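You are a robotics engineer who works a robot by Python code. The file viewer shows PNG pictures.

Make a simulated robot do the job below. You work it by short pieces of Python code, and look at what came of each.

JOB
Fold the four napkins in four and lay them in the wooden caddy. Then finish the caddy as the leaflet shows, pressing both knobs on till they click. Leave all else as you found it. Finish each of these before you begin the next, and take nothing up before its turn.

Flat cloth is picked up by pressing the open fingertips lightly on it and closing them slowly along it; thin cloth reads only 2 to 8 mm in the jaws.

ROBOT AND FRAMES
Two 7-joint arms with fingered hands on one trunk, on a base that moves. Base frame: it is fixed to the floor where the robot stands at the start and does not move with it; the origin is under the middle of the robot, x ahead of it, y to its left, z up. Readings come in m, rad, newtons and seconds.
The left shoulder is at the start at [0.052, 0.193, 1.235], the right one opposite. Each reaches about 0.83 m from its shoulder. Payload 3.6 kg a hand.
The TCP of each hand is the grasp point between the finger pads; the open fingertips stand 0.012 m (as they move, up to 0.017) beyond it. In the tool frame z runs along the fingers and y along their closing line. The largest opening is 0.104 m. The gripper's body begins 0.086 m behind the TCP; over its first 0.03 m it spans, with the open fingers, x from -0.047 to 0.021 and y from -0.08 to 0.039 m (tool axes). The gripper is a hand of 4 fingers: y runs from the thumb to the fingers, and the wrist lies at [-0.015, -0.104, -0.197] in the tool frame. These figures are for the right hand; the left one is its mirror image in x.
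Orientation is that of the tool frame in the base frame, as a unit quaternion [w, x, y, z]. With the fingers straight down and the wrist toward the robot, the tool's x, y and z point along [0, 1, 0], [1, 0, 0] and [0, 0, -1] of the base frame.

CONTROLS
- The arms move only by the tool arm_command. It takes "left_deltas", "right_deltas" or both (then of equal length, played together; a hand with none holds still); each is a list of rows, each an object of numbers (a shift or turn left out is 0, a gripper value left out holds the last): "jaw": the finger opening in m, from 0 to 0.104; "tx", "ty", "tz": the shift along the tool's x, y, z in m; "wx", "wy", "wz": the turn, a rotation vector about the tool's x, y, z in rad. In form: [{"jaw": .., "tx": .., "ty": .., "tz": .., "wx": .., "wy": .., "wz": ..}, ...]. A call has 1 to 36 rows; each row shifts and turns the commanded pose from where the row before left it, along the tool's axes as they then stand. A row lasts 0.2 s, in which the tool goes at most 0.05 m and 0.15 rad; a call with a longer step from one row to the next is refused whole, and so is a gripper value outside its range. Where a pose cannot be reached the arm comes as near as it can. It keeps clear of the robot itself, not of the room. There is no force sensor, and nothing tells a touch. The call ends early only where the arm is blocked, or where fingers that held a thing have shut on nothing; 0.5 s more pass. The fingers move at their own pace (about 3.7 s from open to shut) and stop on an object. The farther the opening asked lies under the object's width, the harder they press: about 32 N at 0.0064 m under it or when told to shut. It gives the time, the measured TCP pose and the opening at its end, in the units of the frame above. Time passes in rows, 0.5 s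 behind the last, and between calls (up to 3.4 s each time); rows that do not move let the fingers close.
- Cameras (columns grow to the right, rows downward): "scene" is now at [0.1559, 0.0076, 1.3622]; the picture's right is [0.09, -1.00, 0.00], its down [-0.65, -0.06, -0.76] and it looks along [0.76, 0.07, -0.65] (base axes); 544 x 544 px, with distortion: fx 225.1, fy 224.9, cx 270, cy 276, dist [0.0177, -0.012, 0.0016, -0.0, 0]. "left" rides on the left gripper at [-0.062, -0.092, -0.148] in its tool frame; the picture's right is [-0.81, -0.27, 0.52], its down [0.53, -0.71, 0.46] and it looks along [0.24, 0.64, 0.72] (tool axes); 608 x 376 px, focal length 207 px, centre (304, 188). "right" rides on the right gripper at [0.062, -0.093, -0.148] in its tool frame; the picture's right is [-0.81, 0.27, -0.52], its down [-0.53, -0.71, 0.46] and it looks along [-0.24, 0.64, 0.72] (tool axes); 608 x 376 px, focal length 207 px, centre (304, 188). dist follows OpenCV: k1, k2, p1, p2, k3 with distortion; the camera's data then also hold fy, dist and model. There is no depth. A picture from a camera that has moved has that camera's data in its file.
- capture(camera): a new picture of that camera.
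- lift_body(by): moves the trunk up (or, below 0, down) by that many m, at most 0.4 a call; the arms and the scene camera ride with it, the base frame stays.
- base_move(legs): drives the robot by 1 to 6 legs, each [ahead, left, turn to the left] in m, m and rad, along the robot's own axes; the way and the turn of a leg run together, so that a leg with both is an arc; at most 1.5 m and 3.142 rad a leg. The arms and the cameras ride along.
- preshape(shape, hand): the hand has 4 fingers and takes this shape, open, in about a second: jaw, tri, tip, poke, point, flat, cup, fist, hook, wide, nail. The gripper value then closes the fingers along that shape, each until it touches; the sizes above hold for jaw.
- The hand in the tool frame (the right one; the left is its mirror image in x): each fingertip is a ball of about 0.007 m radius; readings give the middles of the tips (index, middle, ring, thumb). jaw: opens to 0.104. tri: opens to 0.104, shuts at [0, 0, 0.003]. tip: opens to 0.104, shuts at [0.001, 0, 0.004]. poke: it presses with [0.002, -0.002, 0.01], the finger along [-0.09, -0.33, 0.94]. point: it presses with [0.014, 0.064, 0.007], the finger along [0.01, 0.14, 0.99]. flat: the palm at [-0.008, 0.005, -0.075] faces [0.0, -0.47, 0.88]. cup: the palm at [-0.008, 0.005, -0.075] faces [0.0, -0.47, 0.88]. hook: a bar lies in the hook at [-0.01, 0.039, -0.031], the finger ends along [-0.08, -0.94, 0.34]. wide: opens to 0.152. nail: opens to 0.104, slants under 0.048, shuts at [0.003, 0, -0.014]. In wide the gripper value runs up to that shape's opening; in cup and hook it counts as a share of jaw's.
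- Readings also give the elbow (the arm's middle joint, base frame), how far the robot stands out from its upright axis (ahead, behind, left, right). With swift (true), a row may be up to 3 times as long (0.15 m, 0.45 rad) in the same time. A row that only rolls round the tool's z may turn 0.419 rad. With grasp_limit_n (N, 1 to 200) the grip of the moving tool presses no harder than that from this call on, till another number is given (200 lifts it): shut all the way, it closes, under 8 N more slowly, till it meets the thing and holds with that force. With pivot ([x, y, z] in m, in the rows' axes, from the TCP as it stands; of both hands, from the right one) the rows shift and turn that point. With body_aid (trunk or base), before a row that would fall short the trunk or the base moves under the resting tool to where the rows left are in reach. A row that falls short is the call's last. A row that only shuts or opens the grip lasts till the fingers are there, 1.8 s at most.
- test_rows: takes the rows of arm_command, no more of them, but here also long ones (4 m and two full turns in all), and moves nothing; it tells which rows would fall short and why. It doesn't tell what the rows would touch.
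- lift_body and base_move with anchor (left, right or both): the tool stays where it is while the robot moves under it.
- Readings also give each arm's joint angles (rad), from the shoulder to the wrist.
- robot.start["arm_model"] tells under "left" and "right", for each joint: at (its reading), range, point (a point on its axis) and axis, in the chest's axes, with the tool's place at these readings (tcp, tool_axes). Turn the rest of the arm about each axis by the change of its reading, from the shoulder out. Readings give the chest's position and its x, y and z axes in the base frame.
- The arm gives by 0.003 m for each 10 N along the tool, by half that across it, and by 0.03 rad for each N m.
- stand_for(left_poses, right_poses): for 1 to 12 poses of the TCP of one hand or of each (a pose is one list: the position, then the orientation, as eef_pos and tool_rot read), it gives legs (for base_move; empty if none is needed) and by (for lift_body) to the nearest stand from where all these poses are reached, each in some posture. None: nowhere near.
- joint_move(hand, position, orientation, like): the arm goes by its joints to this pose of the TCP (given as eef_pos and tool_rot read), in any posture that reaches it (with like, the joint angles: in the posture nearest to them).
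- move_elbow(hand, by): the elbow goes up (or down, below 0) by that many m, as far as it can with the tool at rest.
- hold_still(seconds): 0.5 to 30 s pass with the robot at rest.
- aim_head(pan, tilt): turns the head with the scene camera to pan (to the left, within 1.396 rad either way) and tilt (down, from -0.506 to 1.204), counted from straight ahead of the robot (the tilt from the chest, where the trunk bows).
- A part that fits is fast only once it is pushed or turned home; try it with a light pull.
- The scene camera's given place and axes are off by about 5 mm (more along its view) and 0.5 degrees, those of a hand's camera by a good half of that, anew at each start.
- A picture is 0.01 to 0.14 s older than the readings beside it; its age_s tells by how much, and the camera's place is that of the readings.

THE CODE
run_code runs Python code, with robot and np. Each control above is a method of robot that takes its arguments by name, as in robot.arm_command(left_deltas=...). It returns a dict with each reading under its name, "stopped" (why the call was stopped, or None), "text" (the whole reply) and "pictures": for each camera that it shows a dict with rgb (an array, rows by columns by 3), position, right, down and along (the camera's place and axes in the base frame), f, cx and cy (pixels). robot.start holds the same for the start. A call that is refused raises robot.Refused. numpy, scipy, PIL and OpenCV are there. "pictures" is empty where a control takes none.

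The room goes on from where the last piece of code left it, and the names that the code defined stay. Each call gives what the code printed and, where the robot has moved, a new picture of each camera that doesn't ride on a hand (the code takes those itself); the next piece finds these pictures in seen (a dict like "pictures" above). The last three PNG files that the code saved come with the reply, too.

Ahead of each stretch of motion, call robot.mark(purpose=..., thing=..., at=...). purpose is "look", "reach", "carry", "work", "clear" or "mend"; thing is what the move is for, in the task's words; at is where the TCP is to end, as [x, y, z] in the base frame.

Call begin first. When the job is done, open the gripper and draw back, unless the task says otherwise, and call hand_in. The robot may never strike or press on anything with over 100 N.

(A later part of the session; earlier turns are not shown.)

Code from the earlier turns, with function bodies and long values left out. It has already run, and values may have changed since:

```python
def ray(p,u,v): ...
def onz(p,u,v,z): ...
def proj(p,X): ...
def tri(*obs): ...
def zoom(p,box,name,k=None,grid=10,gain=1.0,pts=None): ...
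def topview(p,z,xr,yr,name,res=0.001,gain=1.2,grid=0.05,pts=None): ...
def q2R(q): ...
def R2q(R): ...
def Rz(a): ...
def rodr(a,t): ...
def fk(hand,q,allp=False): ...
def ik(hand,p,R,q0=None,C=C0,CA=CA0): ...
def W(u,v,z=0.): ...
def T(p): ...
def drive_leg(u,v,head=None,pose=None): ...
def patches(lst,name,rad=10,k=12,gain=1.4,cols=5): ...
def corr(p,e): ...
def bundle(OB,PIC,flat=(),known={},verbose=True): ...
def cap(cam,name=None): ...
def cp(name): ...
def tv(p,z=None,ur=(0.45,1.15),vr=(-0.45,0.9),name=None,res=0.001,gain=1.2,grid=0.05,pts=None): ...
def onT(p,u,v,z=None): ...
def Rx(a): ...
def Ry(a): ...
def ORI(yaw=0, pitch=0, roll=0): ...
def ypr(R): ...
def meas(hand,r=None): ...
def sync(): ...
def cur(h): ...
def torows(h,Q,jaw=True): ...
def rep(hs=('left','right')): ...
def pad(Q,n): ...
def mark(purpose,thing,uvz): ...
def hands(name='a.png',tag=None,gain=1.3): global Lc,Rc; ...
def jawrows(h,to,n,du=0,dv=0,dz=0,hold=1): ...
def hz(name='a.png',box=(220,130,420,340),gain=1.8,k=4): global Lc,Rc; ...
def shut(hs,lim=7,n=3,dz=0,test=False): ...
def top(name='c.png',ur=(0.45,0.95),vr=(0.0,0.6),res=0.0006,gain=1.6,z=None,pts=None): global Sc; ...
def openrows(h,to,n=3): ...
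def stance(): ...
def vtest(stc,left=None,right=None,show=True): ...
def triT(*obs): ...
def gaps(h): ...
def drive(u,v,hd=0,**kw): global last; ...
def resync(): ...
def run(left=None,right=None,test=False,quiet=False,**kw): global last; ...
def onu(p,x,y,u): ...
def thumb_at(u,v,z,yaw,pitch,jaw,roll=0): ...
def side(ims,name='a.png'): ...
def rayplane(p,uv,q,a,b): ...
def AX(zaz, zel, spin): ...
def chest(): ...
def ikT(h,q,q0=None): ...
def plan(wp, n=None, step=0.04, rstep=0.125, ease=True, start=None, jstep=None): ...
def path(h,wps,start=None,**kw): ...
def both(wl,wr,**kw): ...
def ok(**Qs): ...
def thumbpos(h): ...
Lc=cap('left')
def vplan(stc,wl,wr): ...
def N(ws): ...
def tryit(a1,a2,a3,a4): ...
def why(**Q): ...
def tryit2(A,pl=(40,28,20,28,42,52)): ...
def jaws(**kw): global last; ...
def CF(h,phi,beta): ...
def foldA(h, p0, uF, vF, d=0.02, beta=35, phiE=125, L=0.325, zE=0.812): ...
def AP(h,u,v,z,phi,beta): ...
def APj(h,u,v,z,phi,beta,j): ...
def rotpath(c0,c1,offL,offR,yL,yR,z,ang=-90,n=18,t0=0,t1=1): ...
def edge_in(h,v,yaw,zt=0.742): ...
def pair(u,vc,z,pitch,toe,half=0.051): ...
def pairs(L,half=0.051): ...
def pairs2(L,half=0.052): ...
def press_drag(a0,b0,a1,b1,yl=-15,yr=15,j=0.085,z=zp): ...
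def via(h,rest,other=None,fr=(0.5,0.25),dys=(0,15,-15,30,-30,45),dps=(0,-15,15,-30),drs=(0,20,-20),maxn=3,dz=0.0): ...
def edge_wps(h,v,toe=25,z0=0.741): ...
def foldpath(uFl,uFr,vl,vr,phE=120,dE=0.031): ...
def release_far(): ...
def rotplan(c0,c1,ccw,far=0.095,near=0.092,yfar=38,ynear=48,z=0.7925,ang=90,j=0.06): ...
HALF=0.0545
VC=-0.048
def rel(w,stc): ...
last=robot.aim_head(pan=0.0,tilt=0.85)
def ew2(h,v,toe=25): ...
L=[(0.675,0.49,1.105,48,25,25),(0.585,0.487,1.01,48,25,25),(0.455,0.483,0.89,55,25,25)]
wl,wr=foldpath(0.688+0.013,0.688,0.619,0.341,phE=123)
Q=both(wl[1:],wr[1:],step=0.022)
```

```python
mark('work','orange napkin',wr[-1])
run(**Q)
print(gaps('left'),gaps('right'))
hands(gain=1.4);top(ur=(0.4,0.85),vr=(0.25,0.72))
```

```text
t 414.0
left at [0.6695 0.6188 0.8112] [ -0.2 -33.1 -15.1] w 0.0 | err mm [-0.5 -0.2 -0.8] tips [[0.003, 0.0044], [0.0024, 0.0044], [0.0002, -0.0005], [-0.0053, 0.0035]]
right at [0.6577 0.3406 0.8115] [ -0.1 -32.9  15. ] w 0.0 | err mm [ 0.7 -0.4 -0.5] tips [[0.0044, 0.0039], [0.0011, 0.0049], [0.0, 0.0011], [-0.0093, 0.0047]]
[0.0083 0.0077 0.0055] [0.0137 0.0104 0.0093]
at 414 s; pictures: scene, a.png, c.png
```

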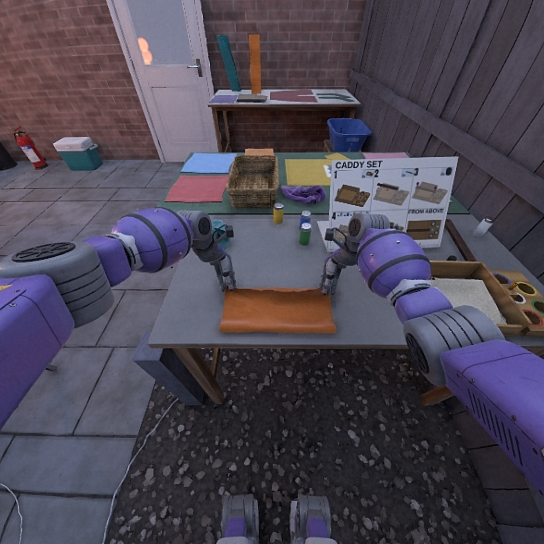

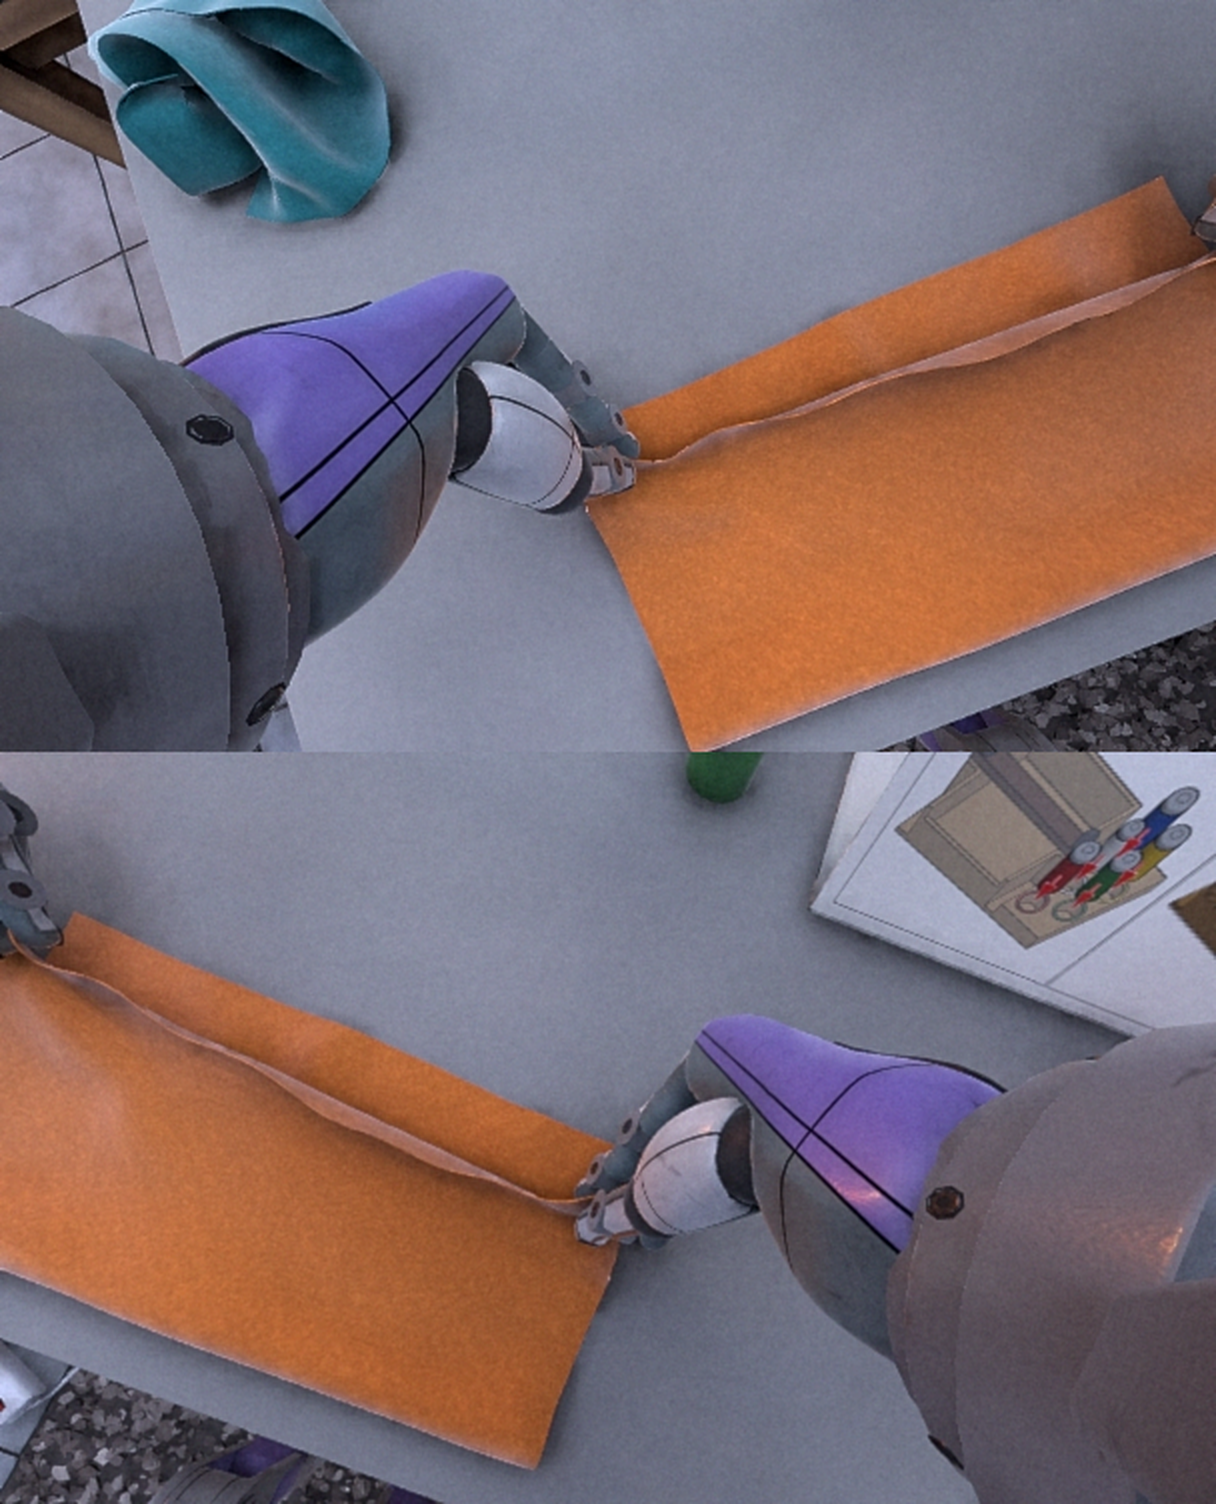

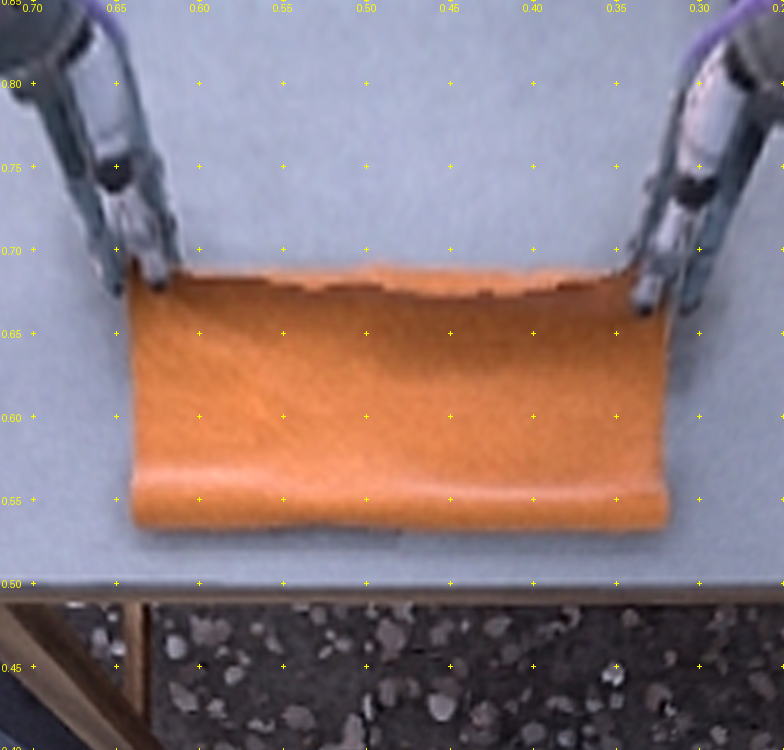

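```python
PL414=Lc
R_=release_far()
mark('clear','orange napkin',R_['right'][-1])
run(**R_)
hands(gain=1.4);top(ur=(0.4,0.85),vr=(0.25,0.72))
```

```text
t 416.5
left at [0.6976 0.6251 0.864 ] [ -0.1 -11.9 -15. ] w 0.04 | err mm [-0.4  0.1 -1. ] tips [[0.0292, 0.0039], [0.0278, 0.0041], [0.028, 0.0003], [-0.0291, 0.0026]]
right at [0.6861 0.3341 0.8646] [  0.  -11.8  15.2] w 0.0389 | err mm [ 1.1 -0.9 -0.4] tips [[0.0276, 0.005], [0.0283, 0.0047], [0.0272, 0.0008], [-0.028, 0.0027]]
at 417 s; pictures: scene, a.png, c.png
```

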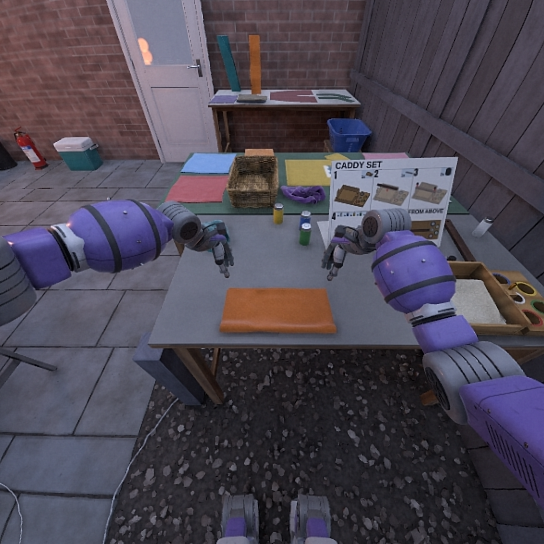

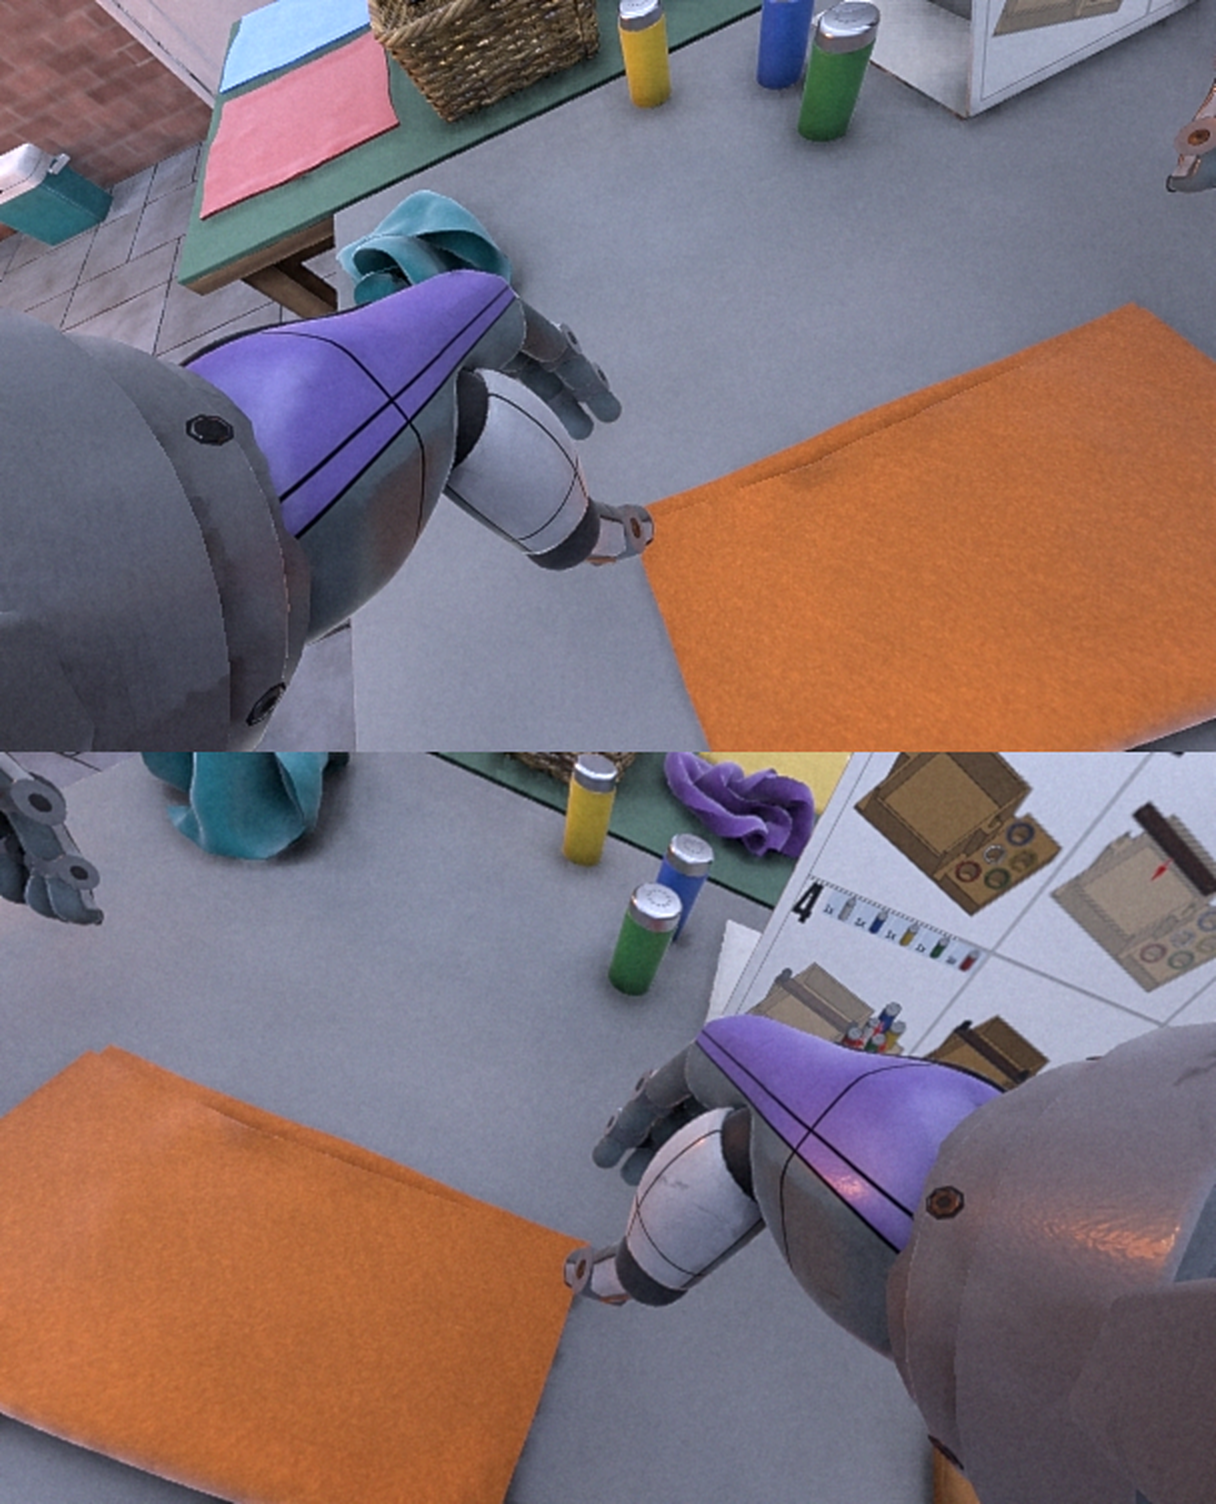

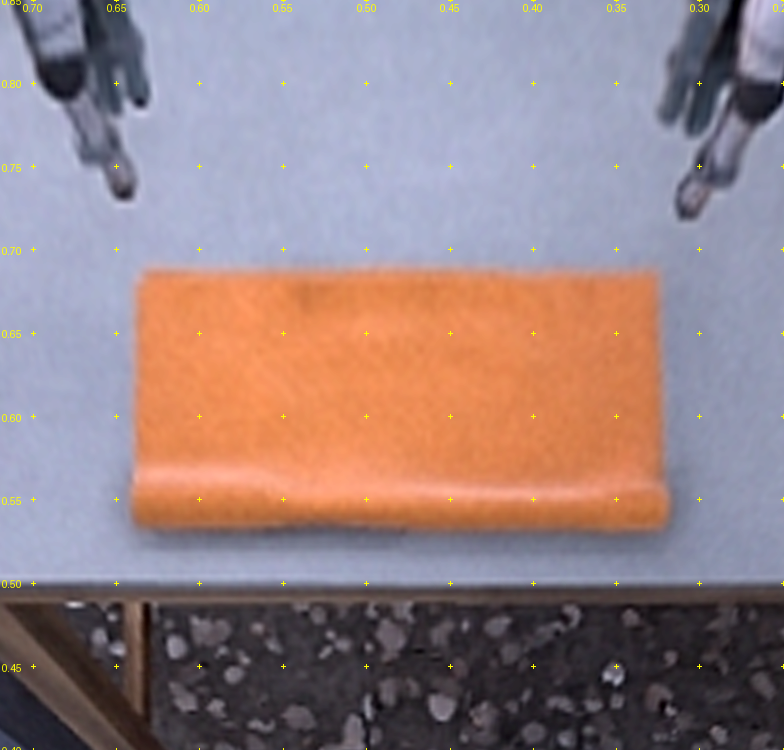

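```python
pl,pr=rotplan((0.609,0.480),(0.631,0.478),False,z=0.7915)
print(np.round(pl,3));print(np.round(pr,3))
Q1=both(pl[:3],pr[:3],step=0.03);print(len(Q1['left']),ok(**Q1))
Qa=both(pl,pr,step=0.04);print(len(Qa['left']),ok(**Qa))
```

```text
[[  0.617   0.575   0.822  38.      0.      0.      0.06 ]
 [  0.617   0.575   0.8    38.      0.      0.      0.06 ]
 [  0.617   0.575   0.792  38.      0.      0.      0.06 ]
 [  0.629   0.573   0.792  31.571   0.      0.      0.06 ]
 [  0.641   0.57    0.792  25.143   0.      0.      0.06 ]
 [  0.653   0.566   0.792  18.714   0.      0.      0.06 ]
 [  0.664   0.561   0.792  12.286   0.      0.      0.06 ]
 [  0.674   0.555   0.792   5.857   0.      0.      0.06 ]
 [  0.684   0.548   0.792  -0.571   0.      0.      0.06 ]
 [  0.693   0.54    0.792  -7.      0.      0.      0.06 ]
 [  0.701   0.531   0.792 -13.429   0.      0.      0.06 ]
 [  0.708   0.522   0.792 -19.857   0.      0.      0.06 ]
 [  0.714   0.512   0.792 -26.286   0.      0.      0.06 ]
 [  0.719   0.502   0.792 -32.714   0.      0.      0.06 ]
 [  0.722   0.491   0.792 -39.143   0.      0.      0.06 ]
 [  0.725   0.481   0.792 -45.571   0.      0.      0.06 ]
 [  0.726   0.47    0.792 -52.      0.      0.      0.06 ]]
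[[  0.617   0.388   0.822  48.      0.      0.      0.06 ]
 [  0.617   0.388   0.8    48.      0.      0.      0.06 ]
 [  0.617   0.388   0.792  48.      0.      0.      0.06 ]
 [  0.608   0.387   0.792  41.571   0.      0.      0.06 ]
 [  0.599   0.388   0.792  35.143   0.      0.      0.06 ]
 [  0.591   0.39    0.792  28.714   0.      0.      0.06 ]
 [  0.583   0.393   0.792  22.286   0.      0.      0.06 ]
 [  0.575   0.397   0.792  15.857   0.      0.      0.06 ]
 [  0.567   0.402   0.792   9.429   0.      0.      0.06 ]
 [  0.561   0.408   0.792   3.      0.      0.      0.06 ]
 [  0.555   0.415   0.792  -3.429   0.      0.      0.06 ]
 [  0.55    0.423   0.792  -9.857   0.      0.      0.06 ]
 [  0.545   0.431   0.792 -16.286   0.      0.      0.06 ]
 [  0.542   0.44    0.792 -22.714   0.      0.      0.06 ]
 [  0.54    0.45    0.792 -29.143   0.      0.      0.06 ]
 [  0.539   0.46    0.792 -35.571   0.      0.      0.06 ]
 [  0.539   0.47    0.792 -42.      0.      0.      0.06 ]]
11 True
25 True
at 417 s; pictures: scene
```

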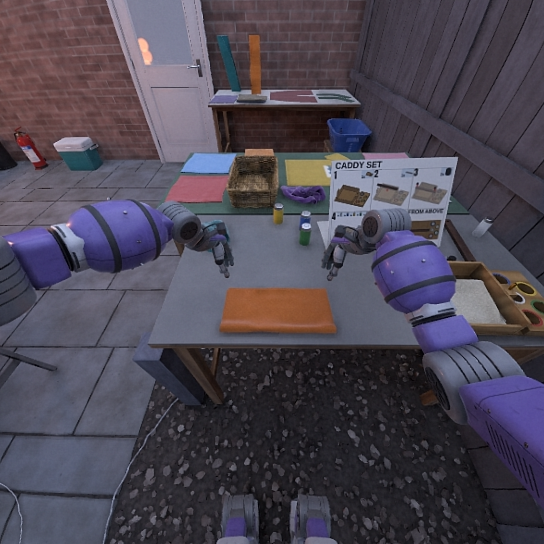

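```python
mark('reach','orange napkin',pr[2])
run(**Q1,quiet=True)
mark('work','orange napkin',pr[-1])
run(**both(pl[3:],pr[3:],step=0.02,rstep=0.10))
hands(gain=1.4);top(ur=(0.4,0.85),vr=(0.25,0.72))
```

```text
t 423.5
left at [0.7263 0.4701 0.7931] [-51.5   0.3   0. ] w 0.0598 | err mm [0.3 0.1 1.6] tips [[0.0375, 0.0036], [0.0378, 0.004], [0.0369, -0.0004], [-0.038, 0.003]]
right at [0.54   0.4702 0.7925] [-41.8   0.5  -0. ] w 0.0587 | err mm [1.  0.2 1. ] tips [[0.0369, 0.0044], [0.037, 0.0038], [0.0379, 0.0002], [-0.0386, 0.0038]]
at 424 s; pictures: scene, a.png, c.png
```

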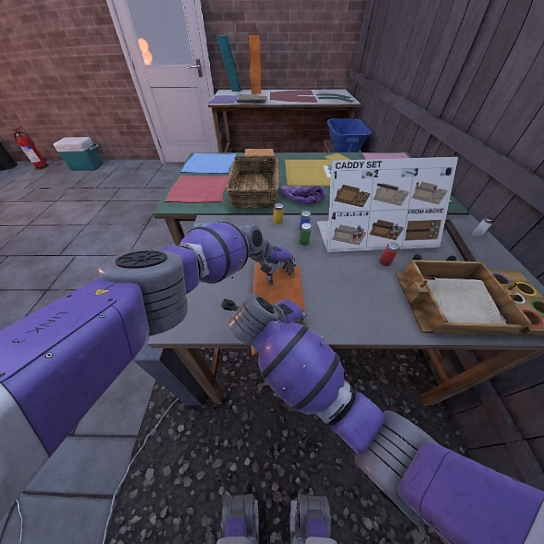

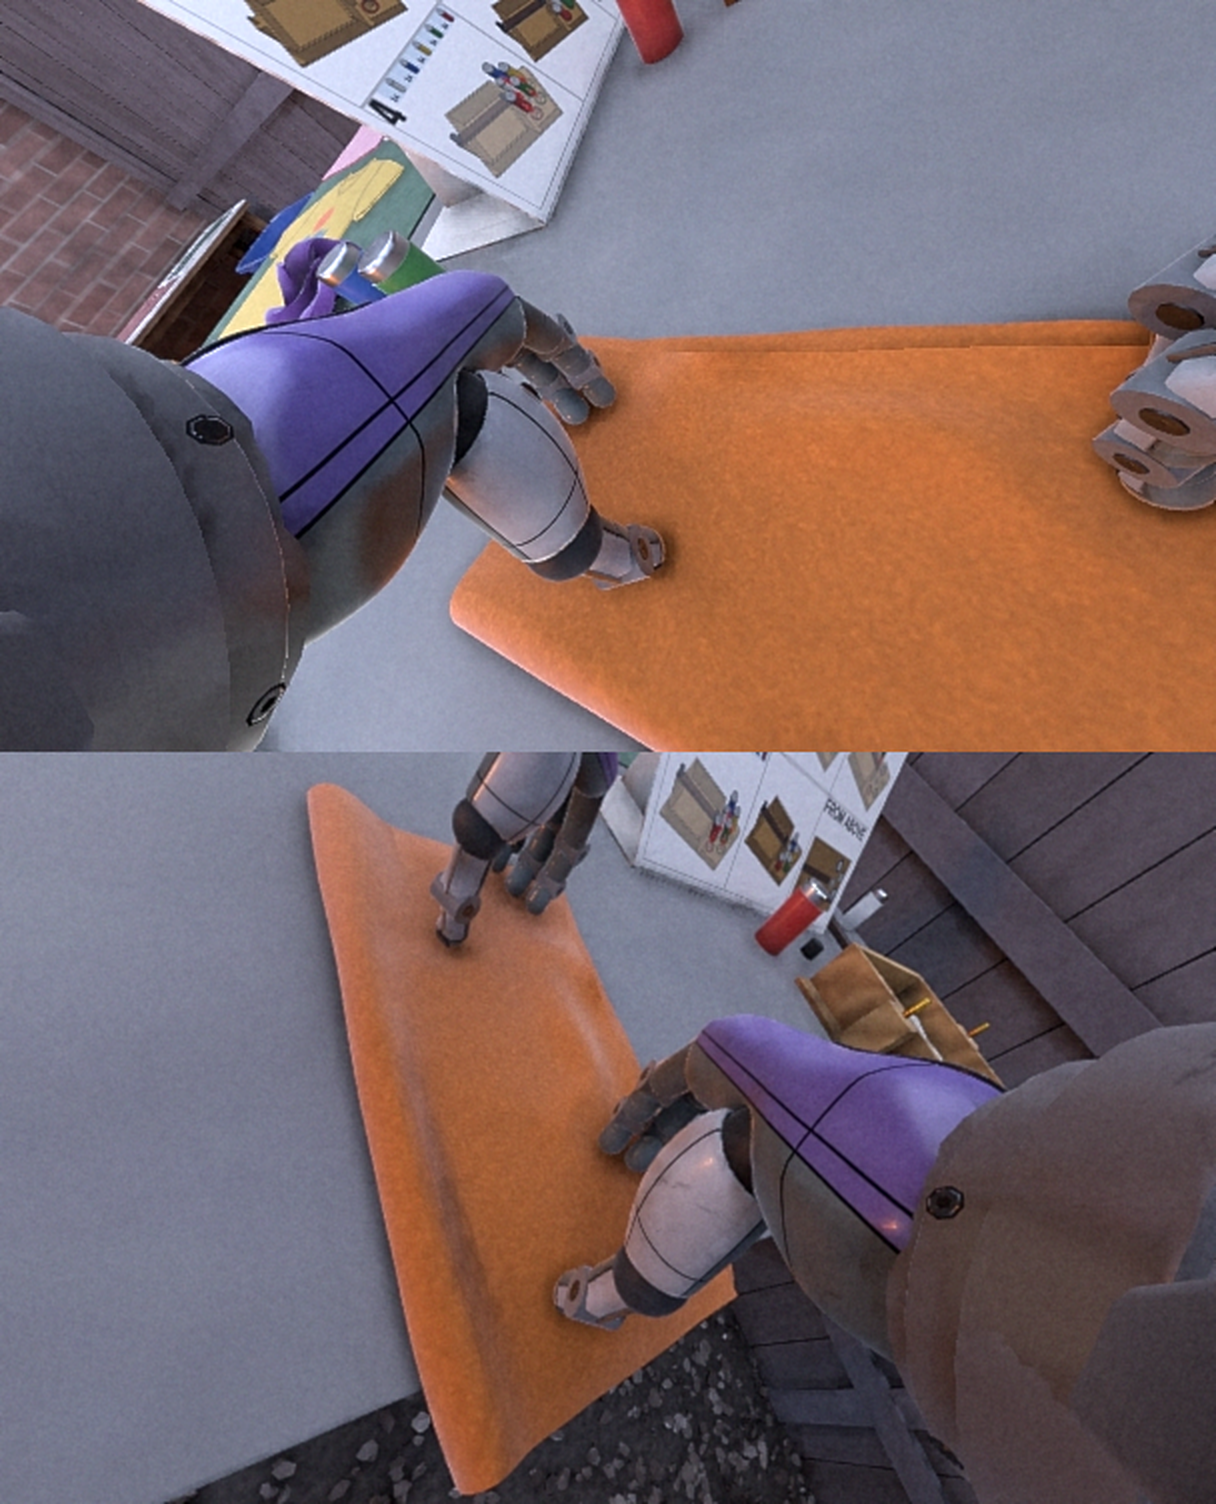

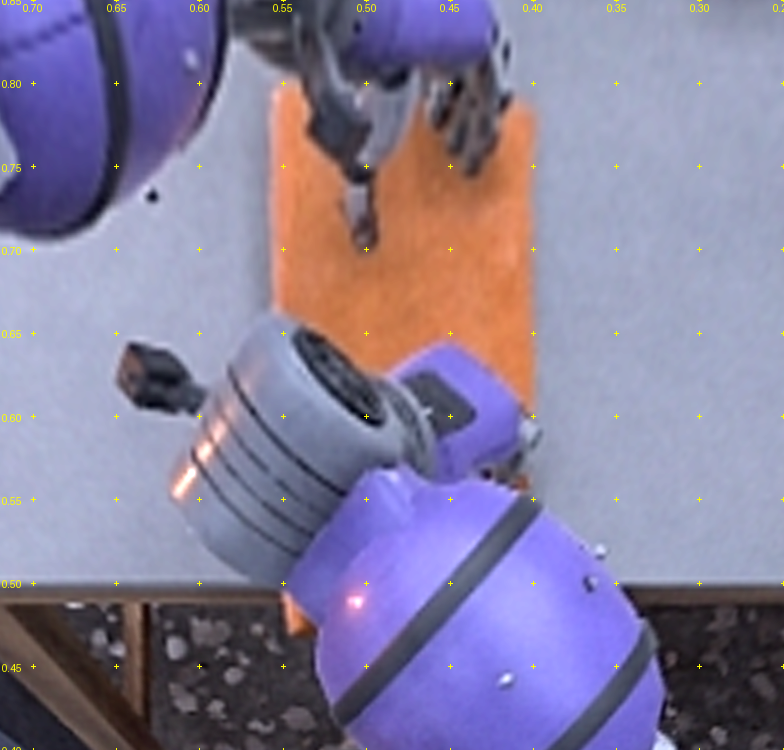

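```python
print(HALF,VC)
vl,vr=0.527,0.420
wl=[[0.722,0.474,0.825,-50,2,0,0.06],[0.64,0.55,0.87,-38,15,0,0.06],[0.47,0.555,0.85,-28,45,0,0.06],thumb_at(0.447,vl+0.01,0.748,-28,62,0.056)]
wr=[[0.536,0.466,0.825,-38,2,0,0.06],[0.50,0.40,0.86,0,20,0,0.06],[0.45,0.395,0.835,26,48,0,0.06],thumb_at(0.447,vr-0.01,0.748,28,62,0.056)]
Q=both(wl,wr);print(len(Q['left']),ok(**Q))
mark('reach','orange napkin',wr[-1])
run(**Q)
hands(gain=1.6);top(ur=(0.4,0.85),vr=(0.25,0.72))
```

```text
0.0545 -0.048
18 True
t 427.7
left at [0.4592 0.5309 0.7802] [-28.1  61.9   0.2] w 0.0558 | err mm [-0.1  0.4 -0.4] tips [[0.0347, 0.0047], [0.0349, 0.0037], [0.0362, -0.0001], [-0.0363, 0.003]]
right at [0.4601 0.4167 0.7801] [27.8 62.   0.3] w 0.0565 | err mm [ 0.8  0.1 -0.5] tips [[0.0352, 0.0037], [0.0342, 0.0042], [0.0365, 0.0001], [-0.0368, 0.0035]]
at 428 s; pictures: scene, a.png, c.png
```

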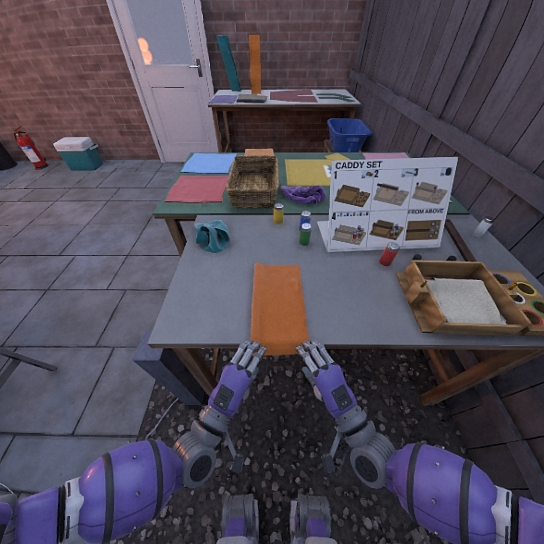

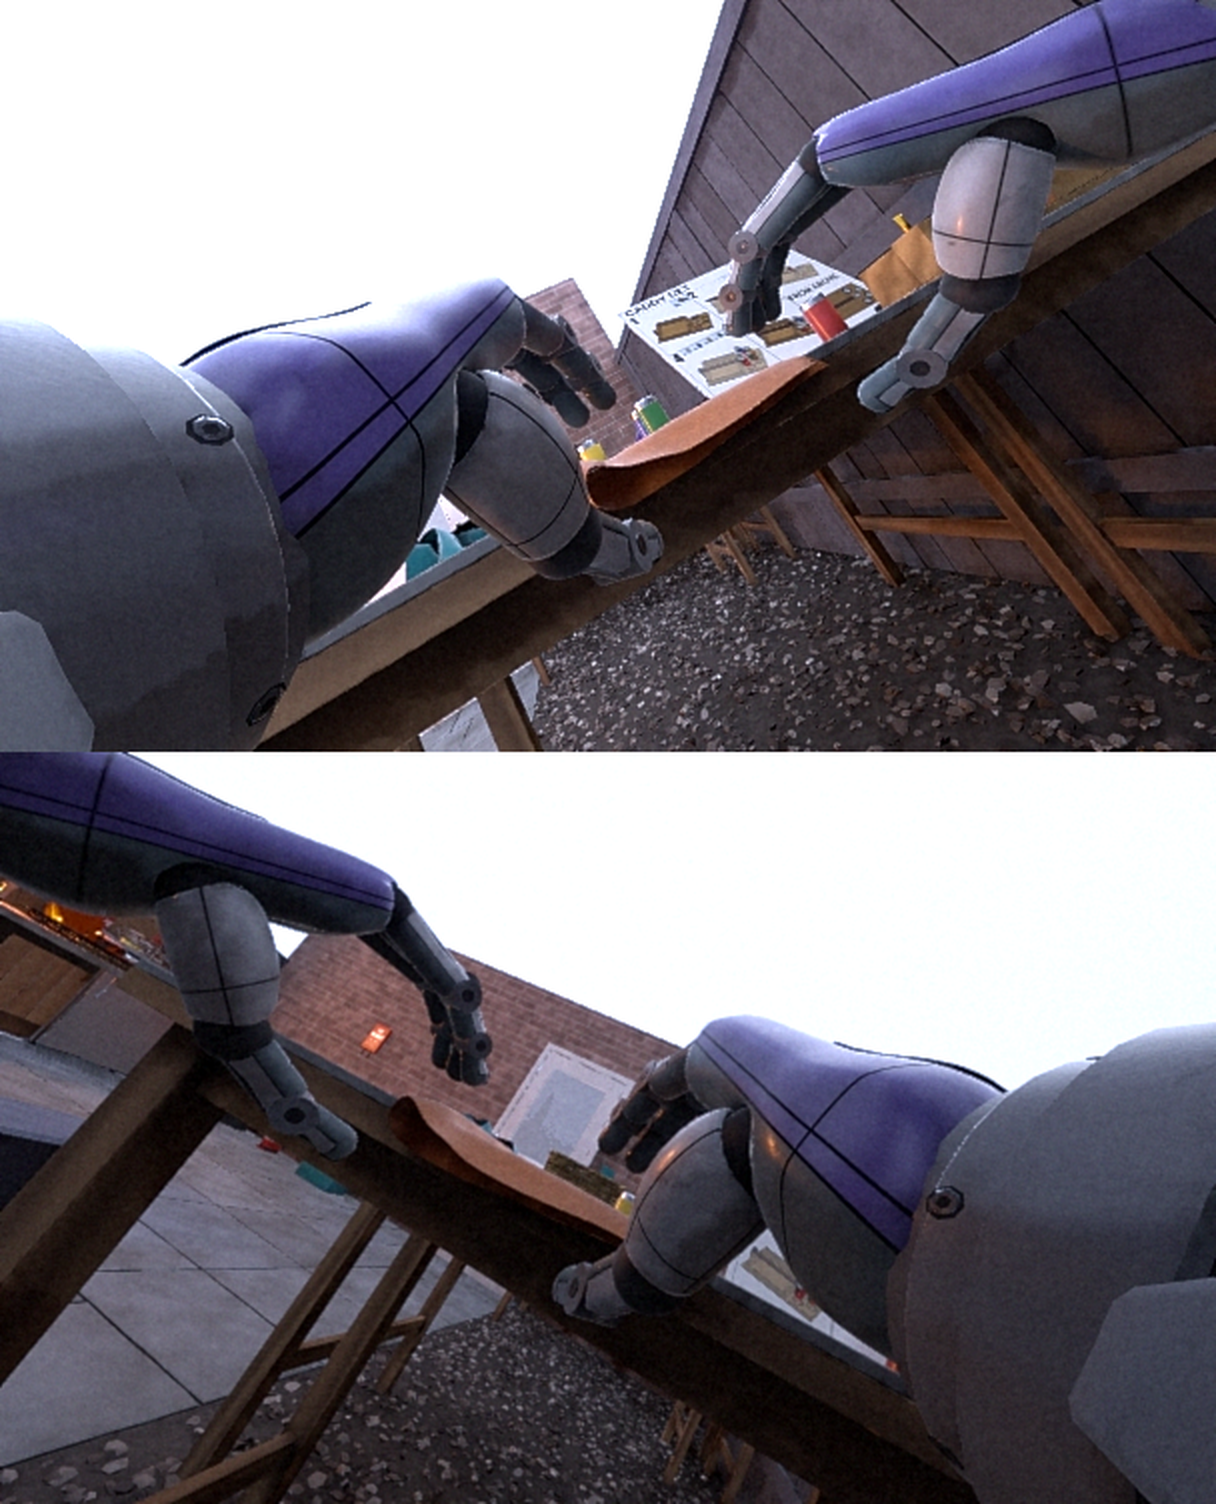

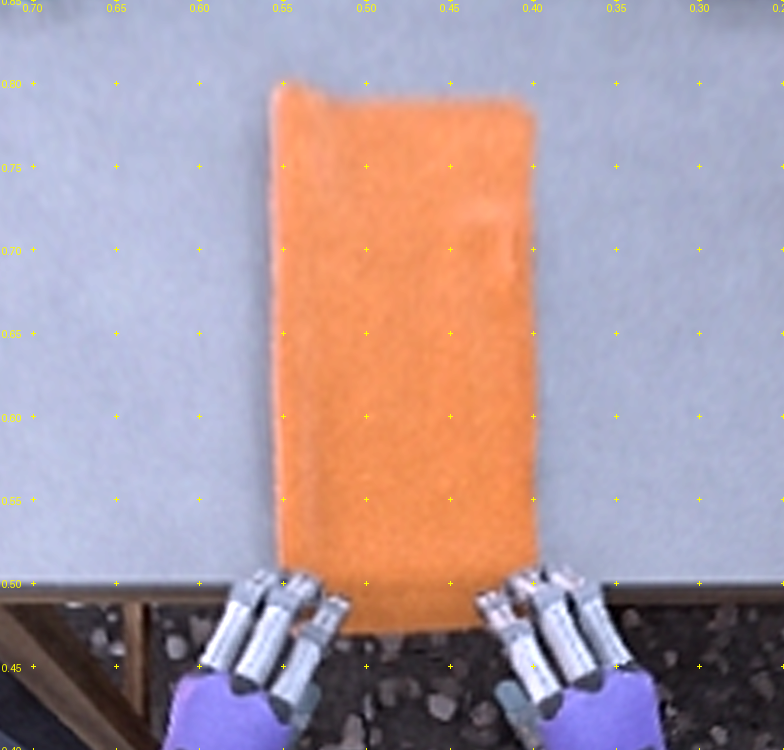

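```python
def ew3(h,v,toe=28):
    y=-toe if h=='left' else toe
    return [thumb_at(0.487,v,0.749,y,62,0.054),thumb_at(0.488,v,0.764,y,62,0.043),thumb_at(0.486,v,0.775,y,60,0.032)]
wl=ew3('left',0.532);wr=ew3('right',0.415)
mark('reach','orange napkin',wr[-1])
run(**both(wl,wr,step=0.018,jstep=0.006),quiet=True)
shut(['left','right'],7,3)
print(gaps('left'),gaps('right'))
hands(gain=1.6);top(ur=(0.4,0.85),vr=(0.25,0.72))
```

```text
t 432.2
left at [0.4944 0.5277 0.7966] [-27.9  60.   -0. ] w 0.0 | err mm [ 0.4 -0.1 -0.1] tips [[0.0041, 0.0038], [0.0031, 0.0057], [-0.0001, 0.0], [-0.0114, 0.0042]]
right at [0.4945 0.4189 0.7959] [27.9 60.3  0. ] w 0.0 | err mm [ 0.6 -0.3 -0.8] tips [[0.0035, 0.0042], [0.0021, 0.0054], [-0.0001, -0.0002], [-0.0115, 0.0052]]
[0.0155 0.0145 0.0113] [0.015  0.0136 0.0114]
at 432 s; pictures: scene, a.png, c.png
```

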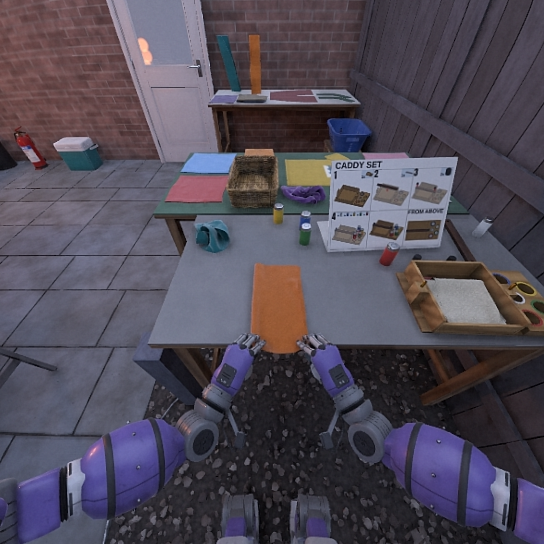

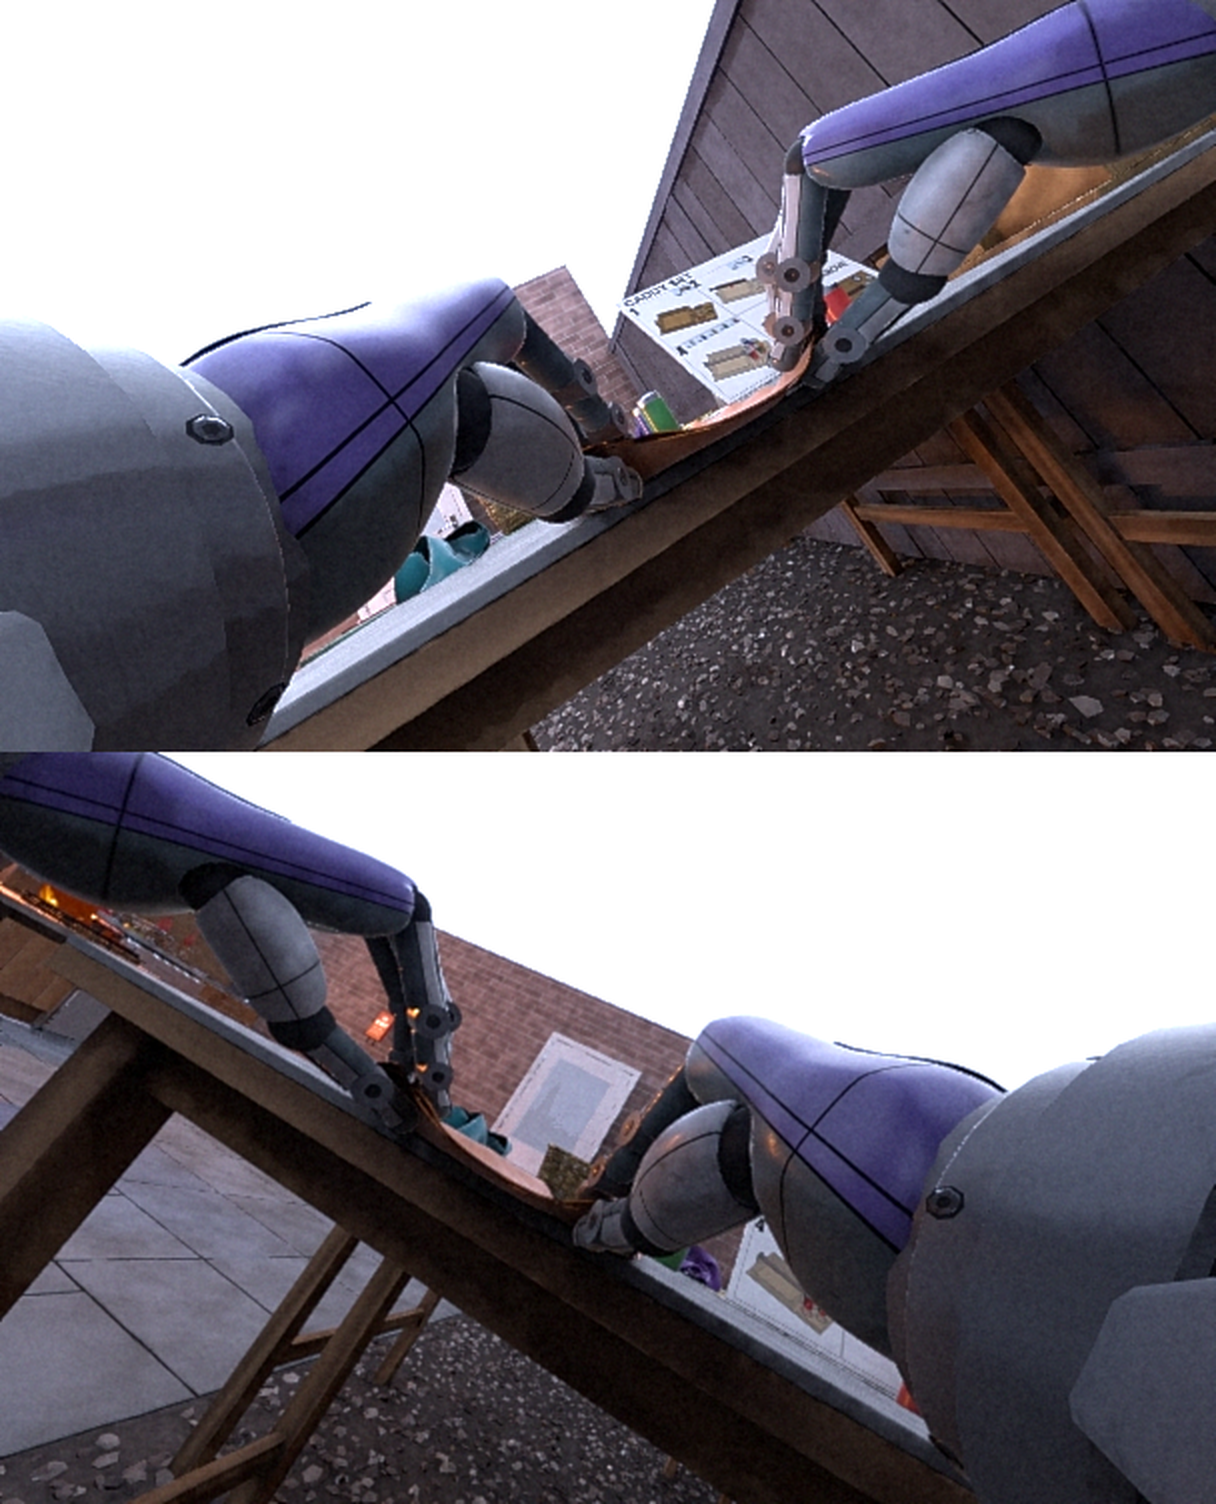

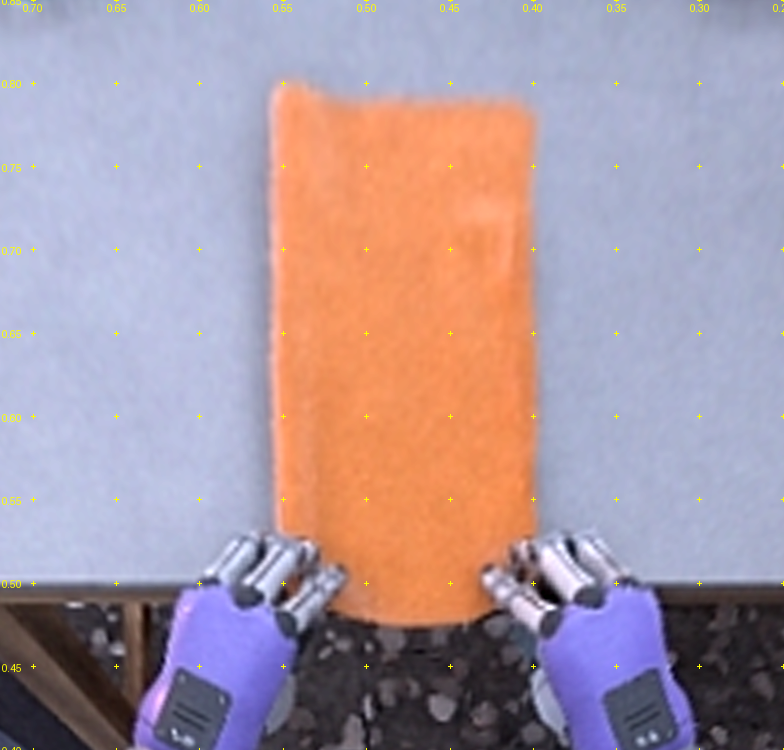

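```python
L=[(0.50,0.4735,0.86,54,28,27),(0.525,0.4735,0.98,40,29,21),(0.558,0.4735,1.10,25,30,16)]
wl,wr=pairs2(L,half=HALF)
mark('carry','orange napkin',(0.58,-0.10,0.87))
run(**both(wl,wr,step=0.035))
print(gaps('left'),gaps('right'),T(last['right_elbow']),last['stands out'])
hands(gain=1.4)
```

```text
t 434.9
left at [0.5581 0.5284 1.0998] [-30.1  25.    0.3] w 0.0 | err mm [ 0.1  0.4 -0.2] tips [[0.0036, 0.0049], [0.0025, 0.0056], [-0.0001, 0.0], [-0.0104, 0.0043]]
right at [0.5582 0.4188 1.099 ] [16.  25.5  0.1] w 0.0 | err mm [ 0.2 -0.2 -1. ] tips [[0.0038, 0.0052], [0.0024, 0.0061], [-0.0001, -0.0002], [-0.0095, 0.0046]]
[0.014  0.0129 0.0103] [0.0133 0.0119 0.0094] [0.34763842 0.11379601 1.077     ] [0.51, 0.26, 0.48, 0.45]
at 436 s; pictures: scene, a.png
```

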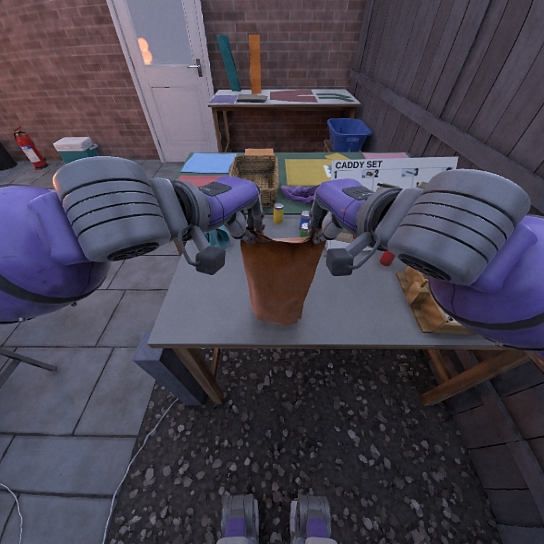

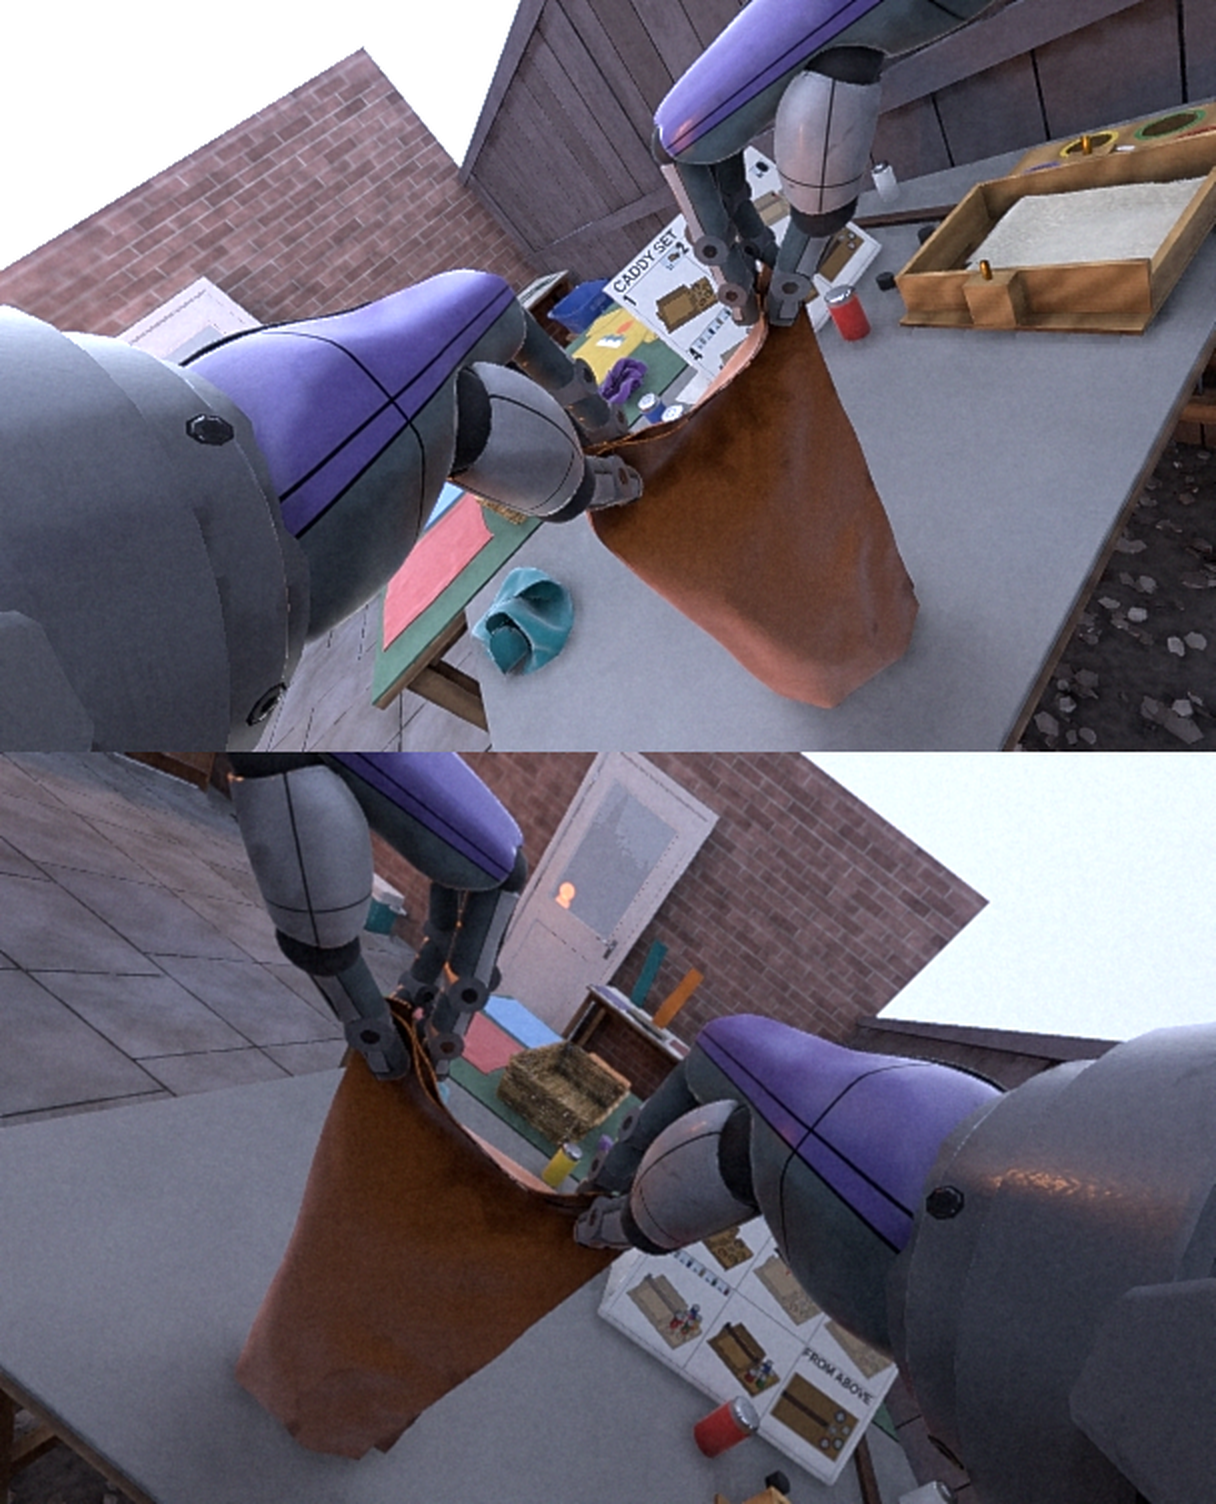

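```python
drive(0.015,0.152,0)
print(np.round(cur('left'),3),np.round(cur('right'),3))
L=[(0.485,VC+0.004,1.09,25,30,16)]
wl,wr=pairs2(L,half=HALF)
Q=both(wl,wr,step=0.03);print(len(Q['left']),ok(**Q))
run(**Q)
print(gaps('left'),gaps('right'),T(last['right_elbow']),last['stands out'])
hands(gain=1.4)
```

```text
stopped None stance [ 0.017  0.14  -0.172] t 441.1
[  0.486   0.182   1.1   -30.062  25.133   0.211   0.   ] [ 0.486  0.072  1.099 15.897 25.115  0.344  0.   ]
7 True
STOPPED stopped in row 7 (right hand): the arm was blocked; the commanded pose is now the measured one 
left at [0.4845 0.0444 1.0925] [-30.1  25.3   0.2] w 0.0 | err mm [-0.5 33.9  2.5] tips [[0.0036, 0.0049], [0.0037, 0.0063], [-0.0001, 0.0], [-0.0104, 0.0043]]
right at [ 0.4851 -0.0612  1.0916] [15.9 25.1  0.2] w 0.0 | err mm [ 0.1 37.3  1.6] tips [[0.0038, 0.0052], [0.0024, 0.0061], [-0.0001, -0.0002], [-0.0095, 0.0046]]
Traceback (most recent call last):
  File "code202", line 6, in <module>
    run(**Q)
    ~~~^^^^^
  File "code38", line 23, in run
    print('STOPPED',last['stopped'],last['text'].split('t: ')[0][:400]);rep(Qs);resync();raise RuntimeError('stopped')
                                                                                         ^^^^^^^^^^^^^^^^^^^^^^^^^^^^^
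RuntimeError: stopped
at 444 s; pictures: scene
```

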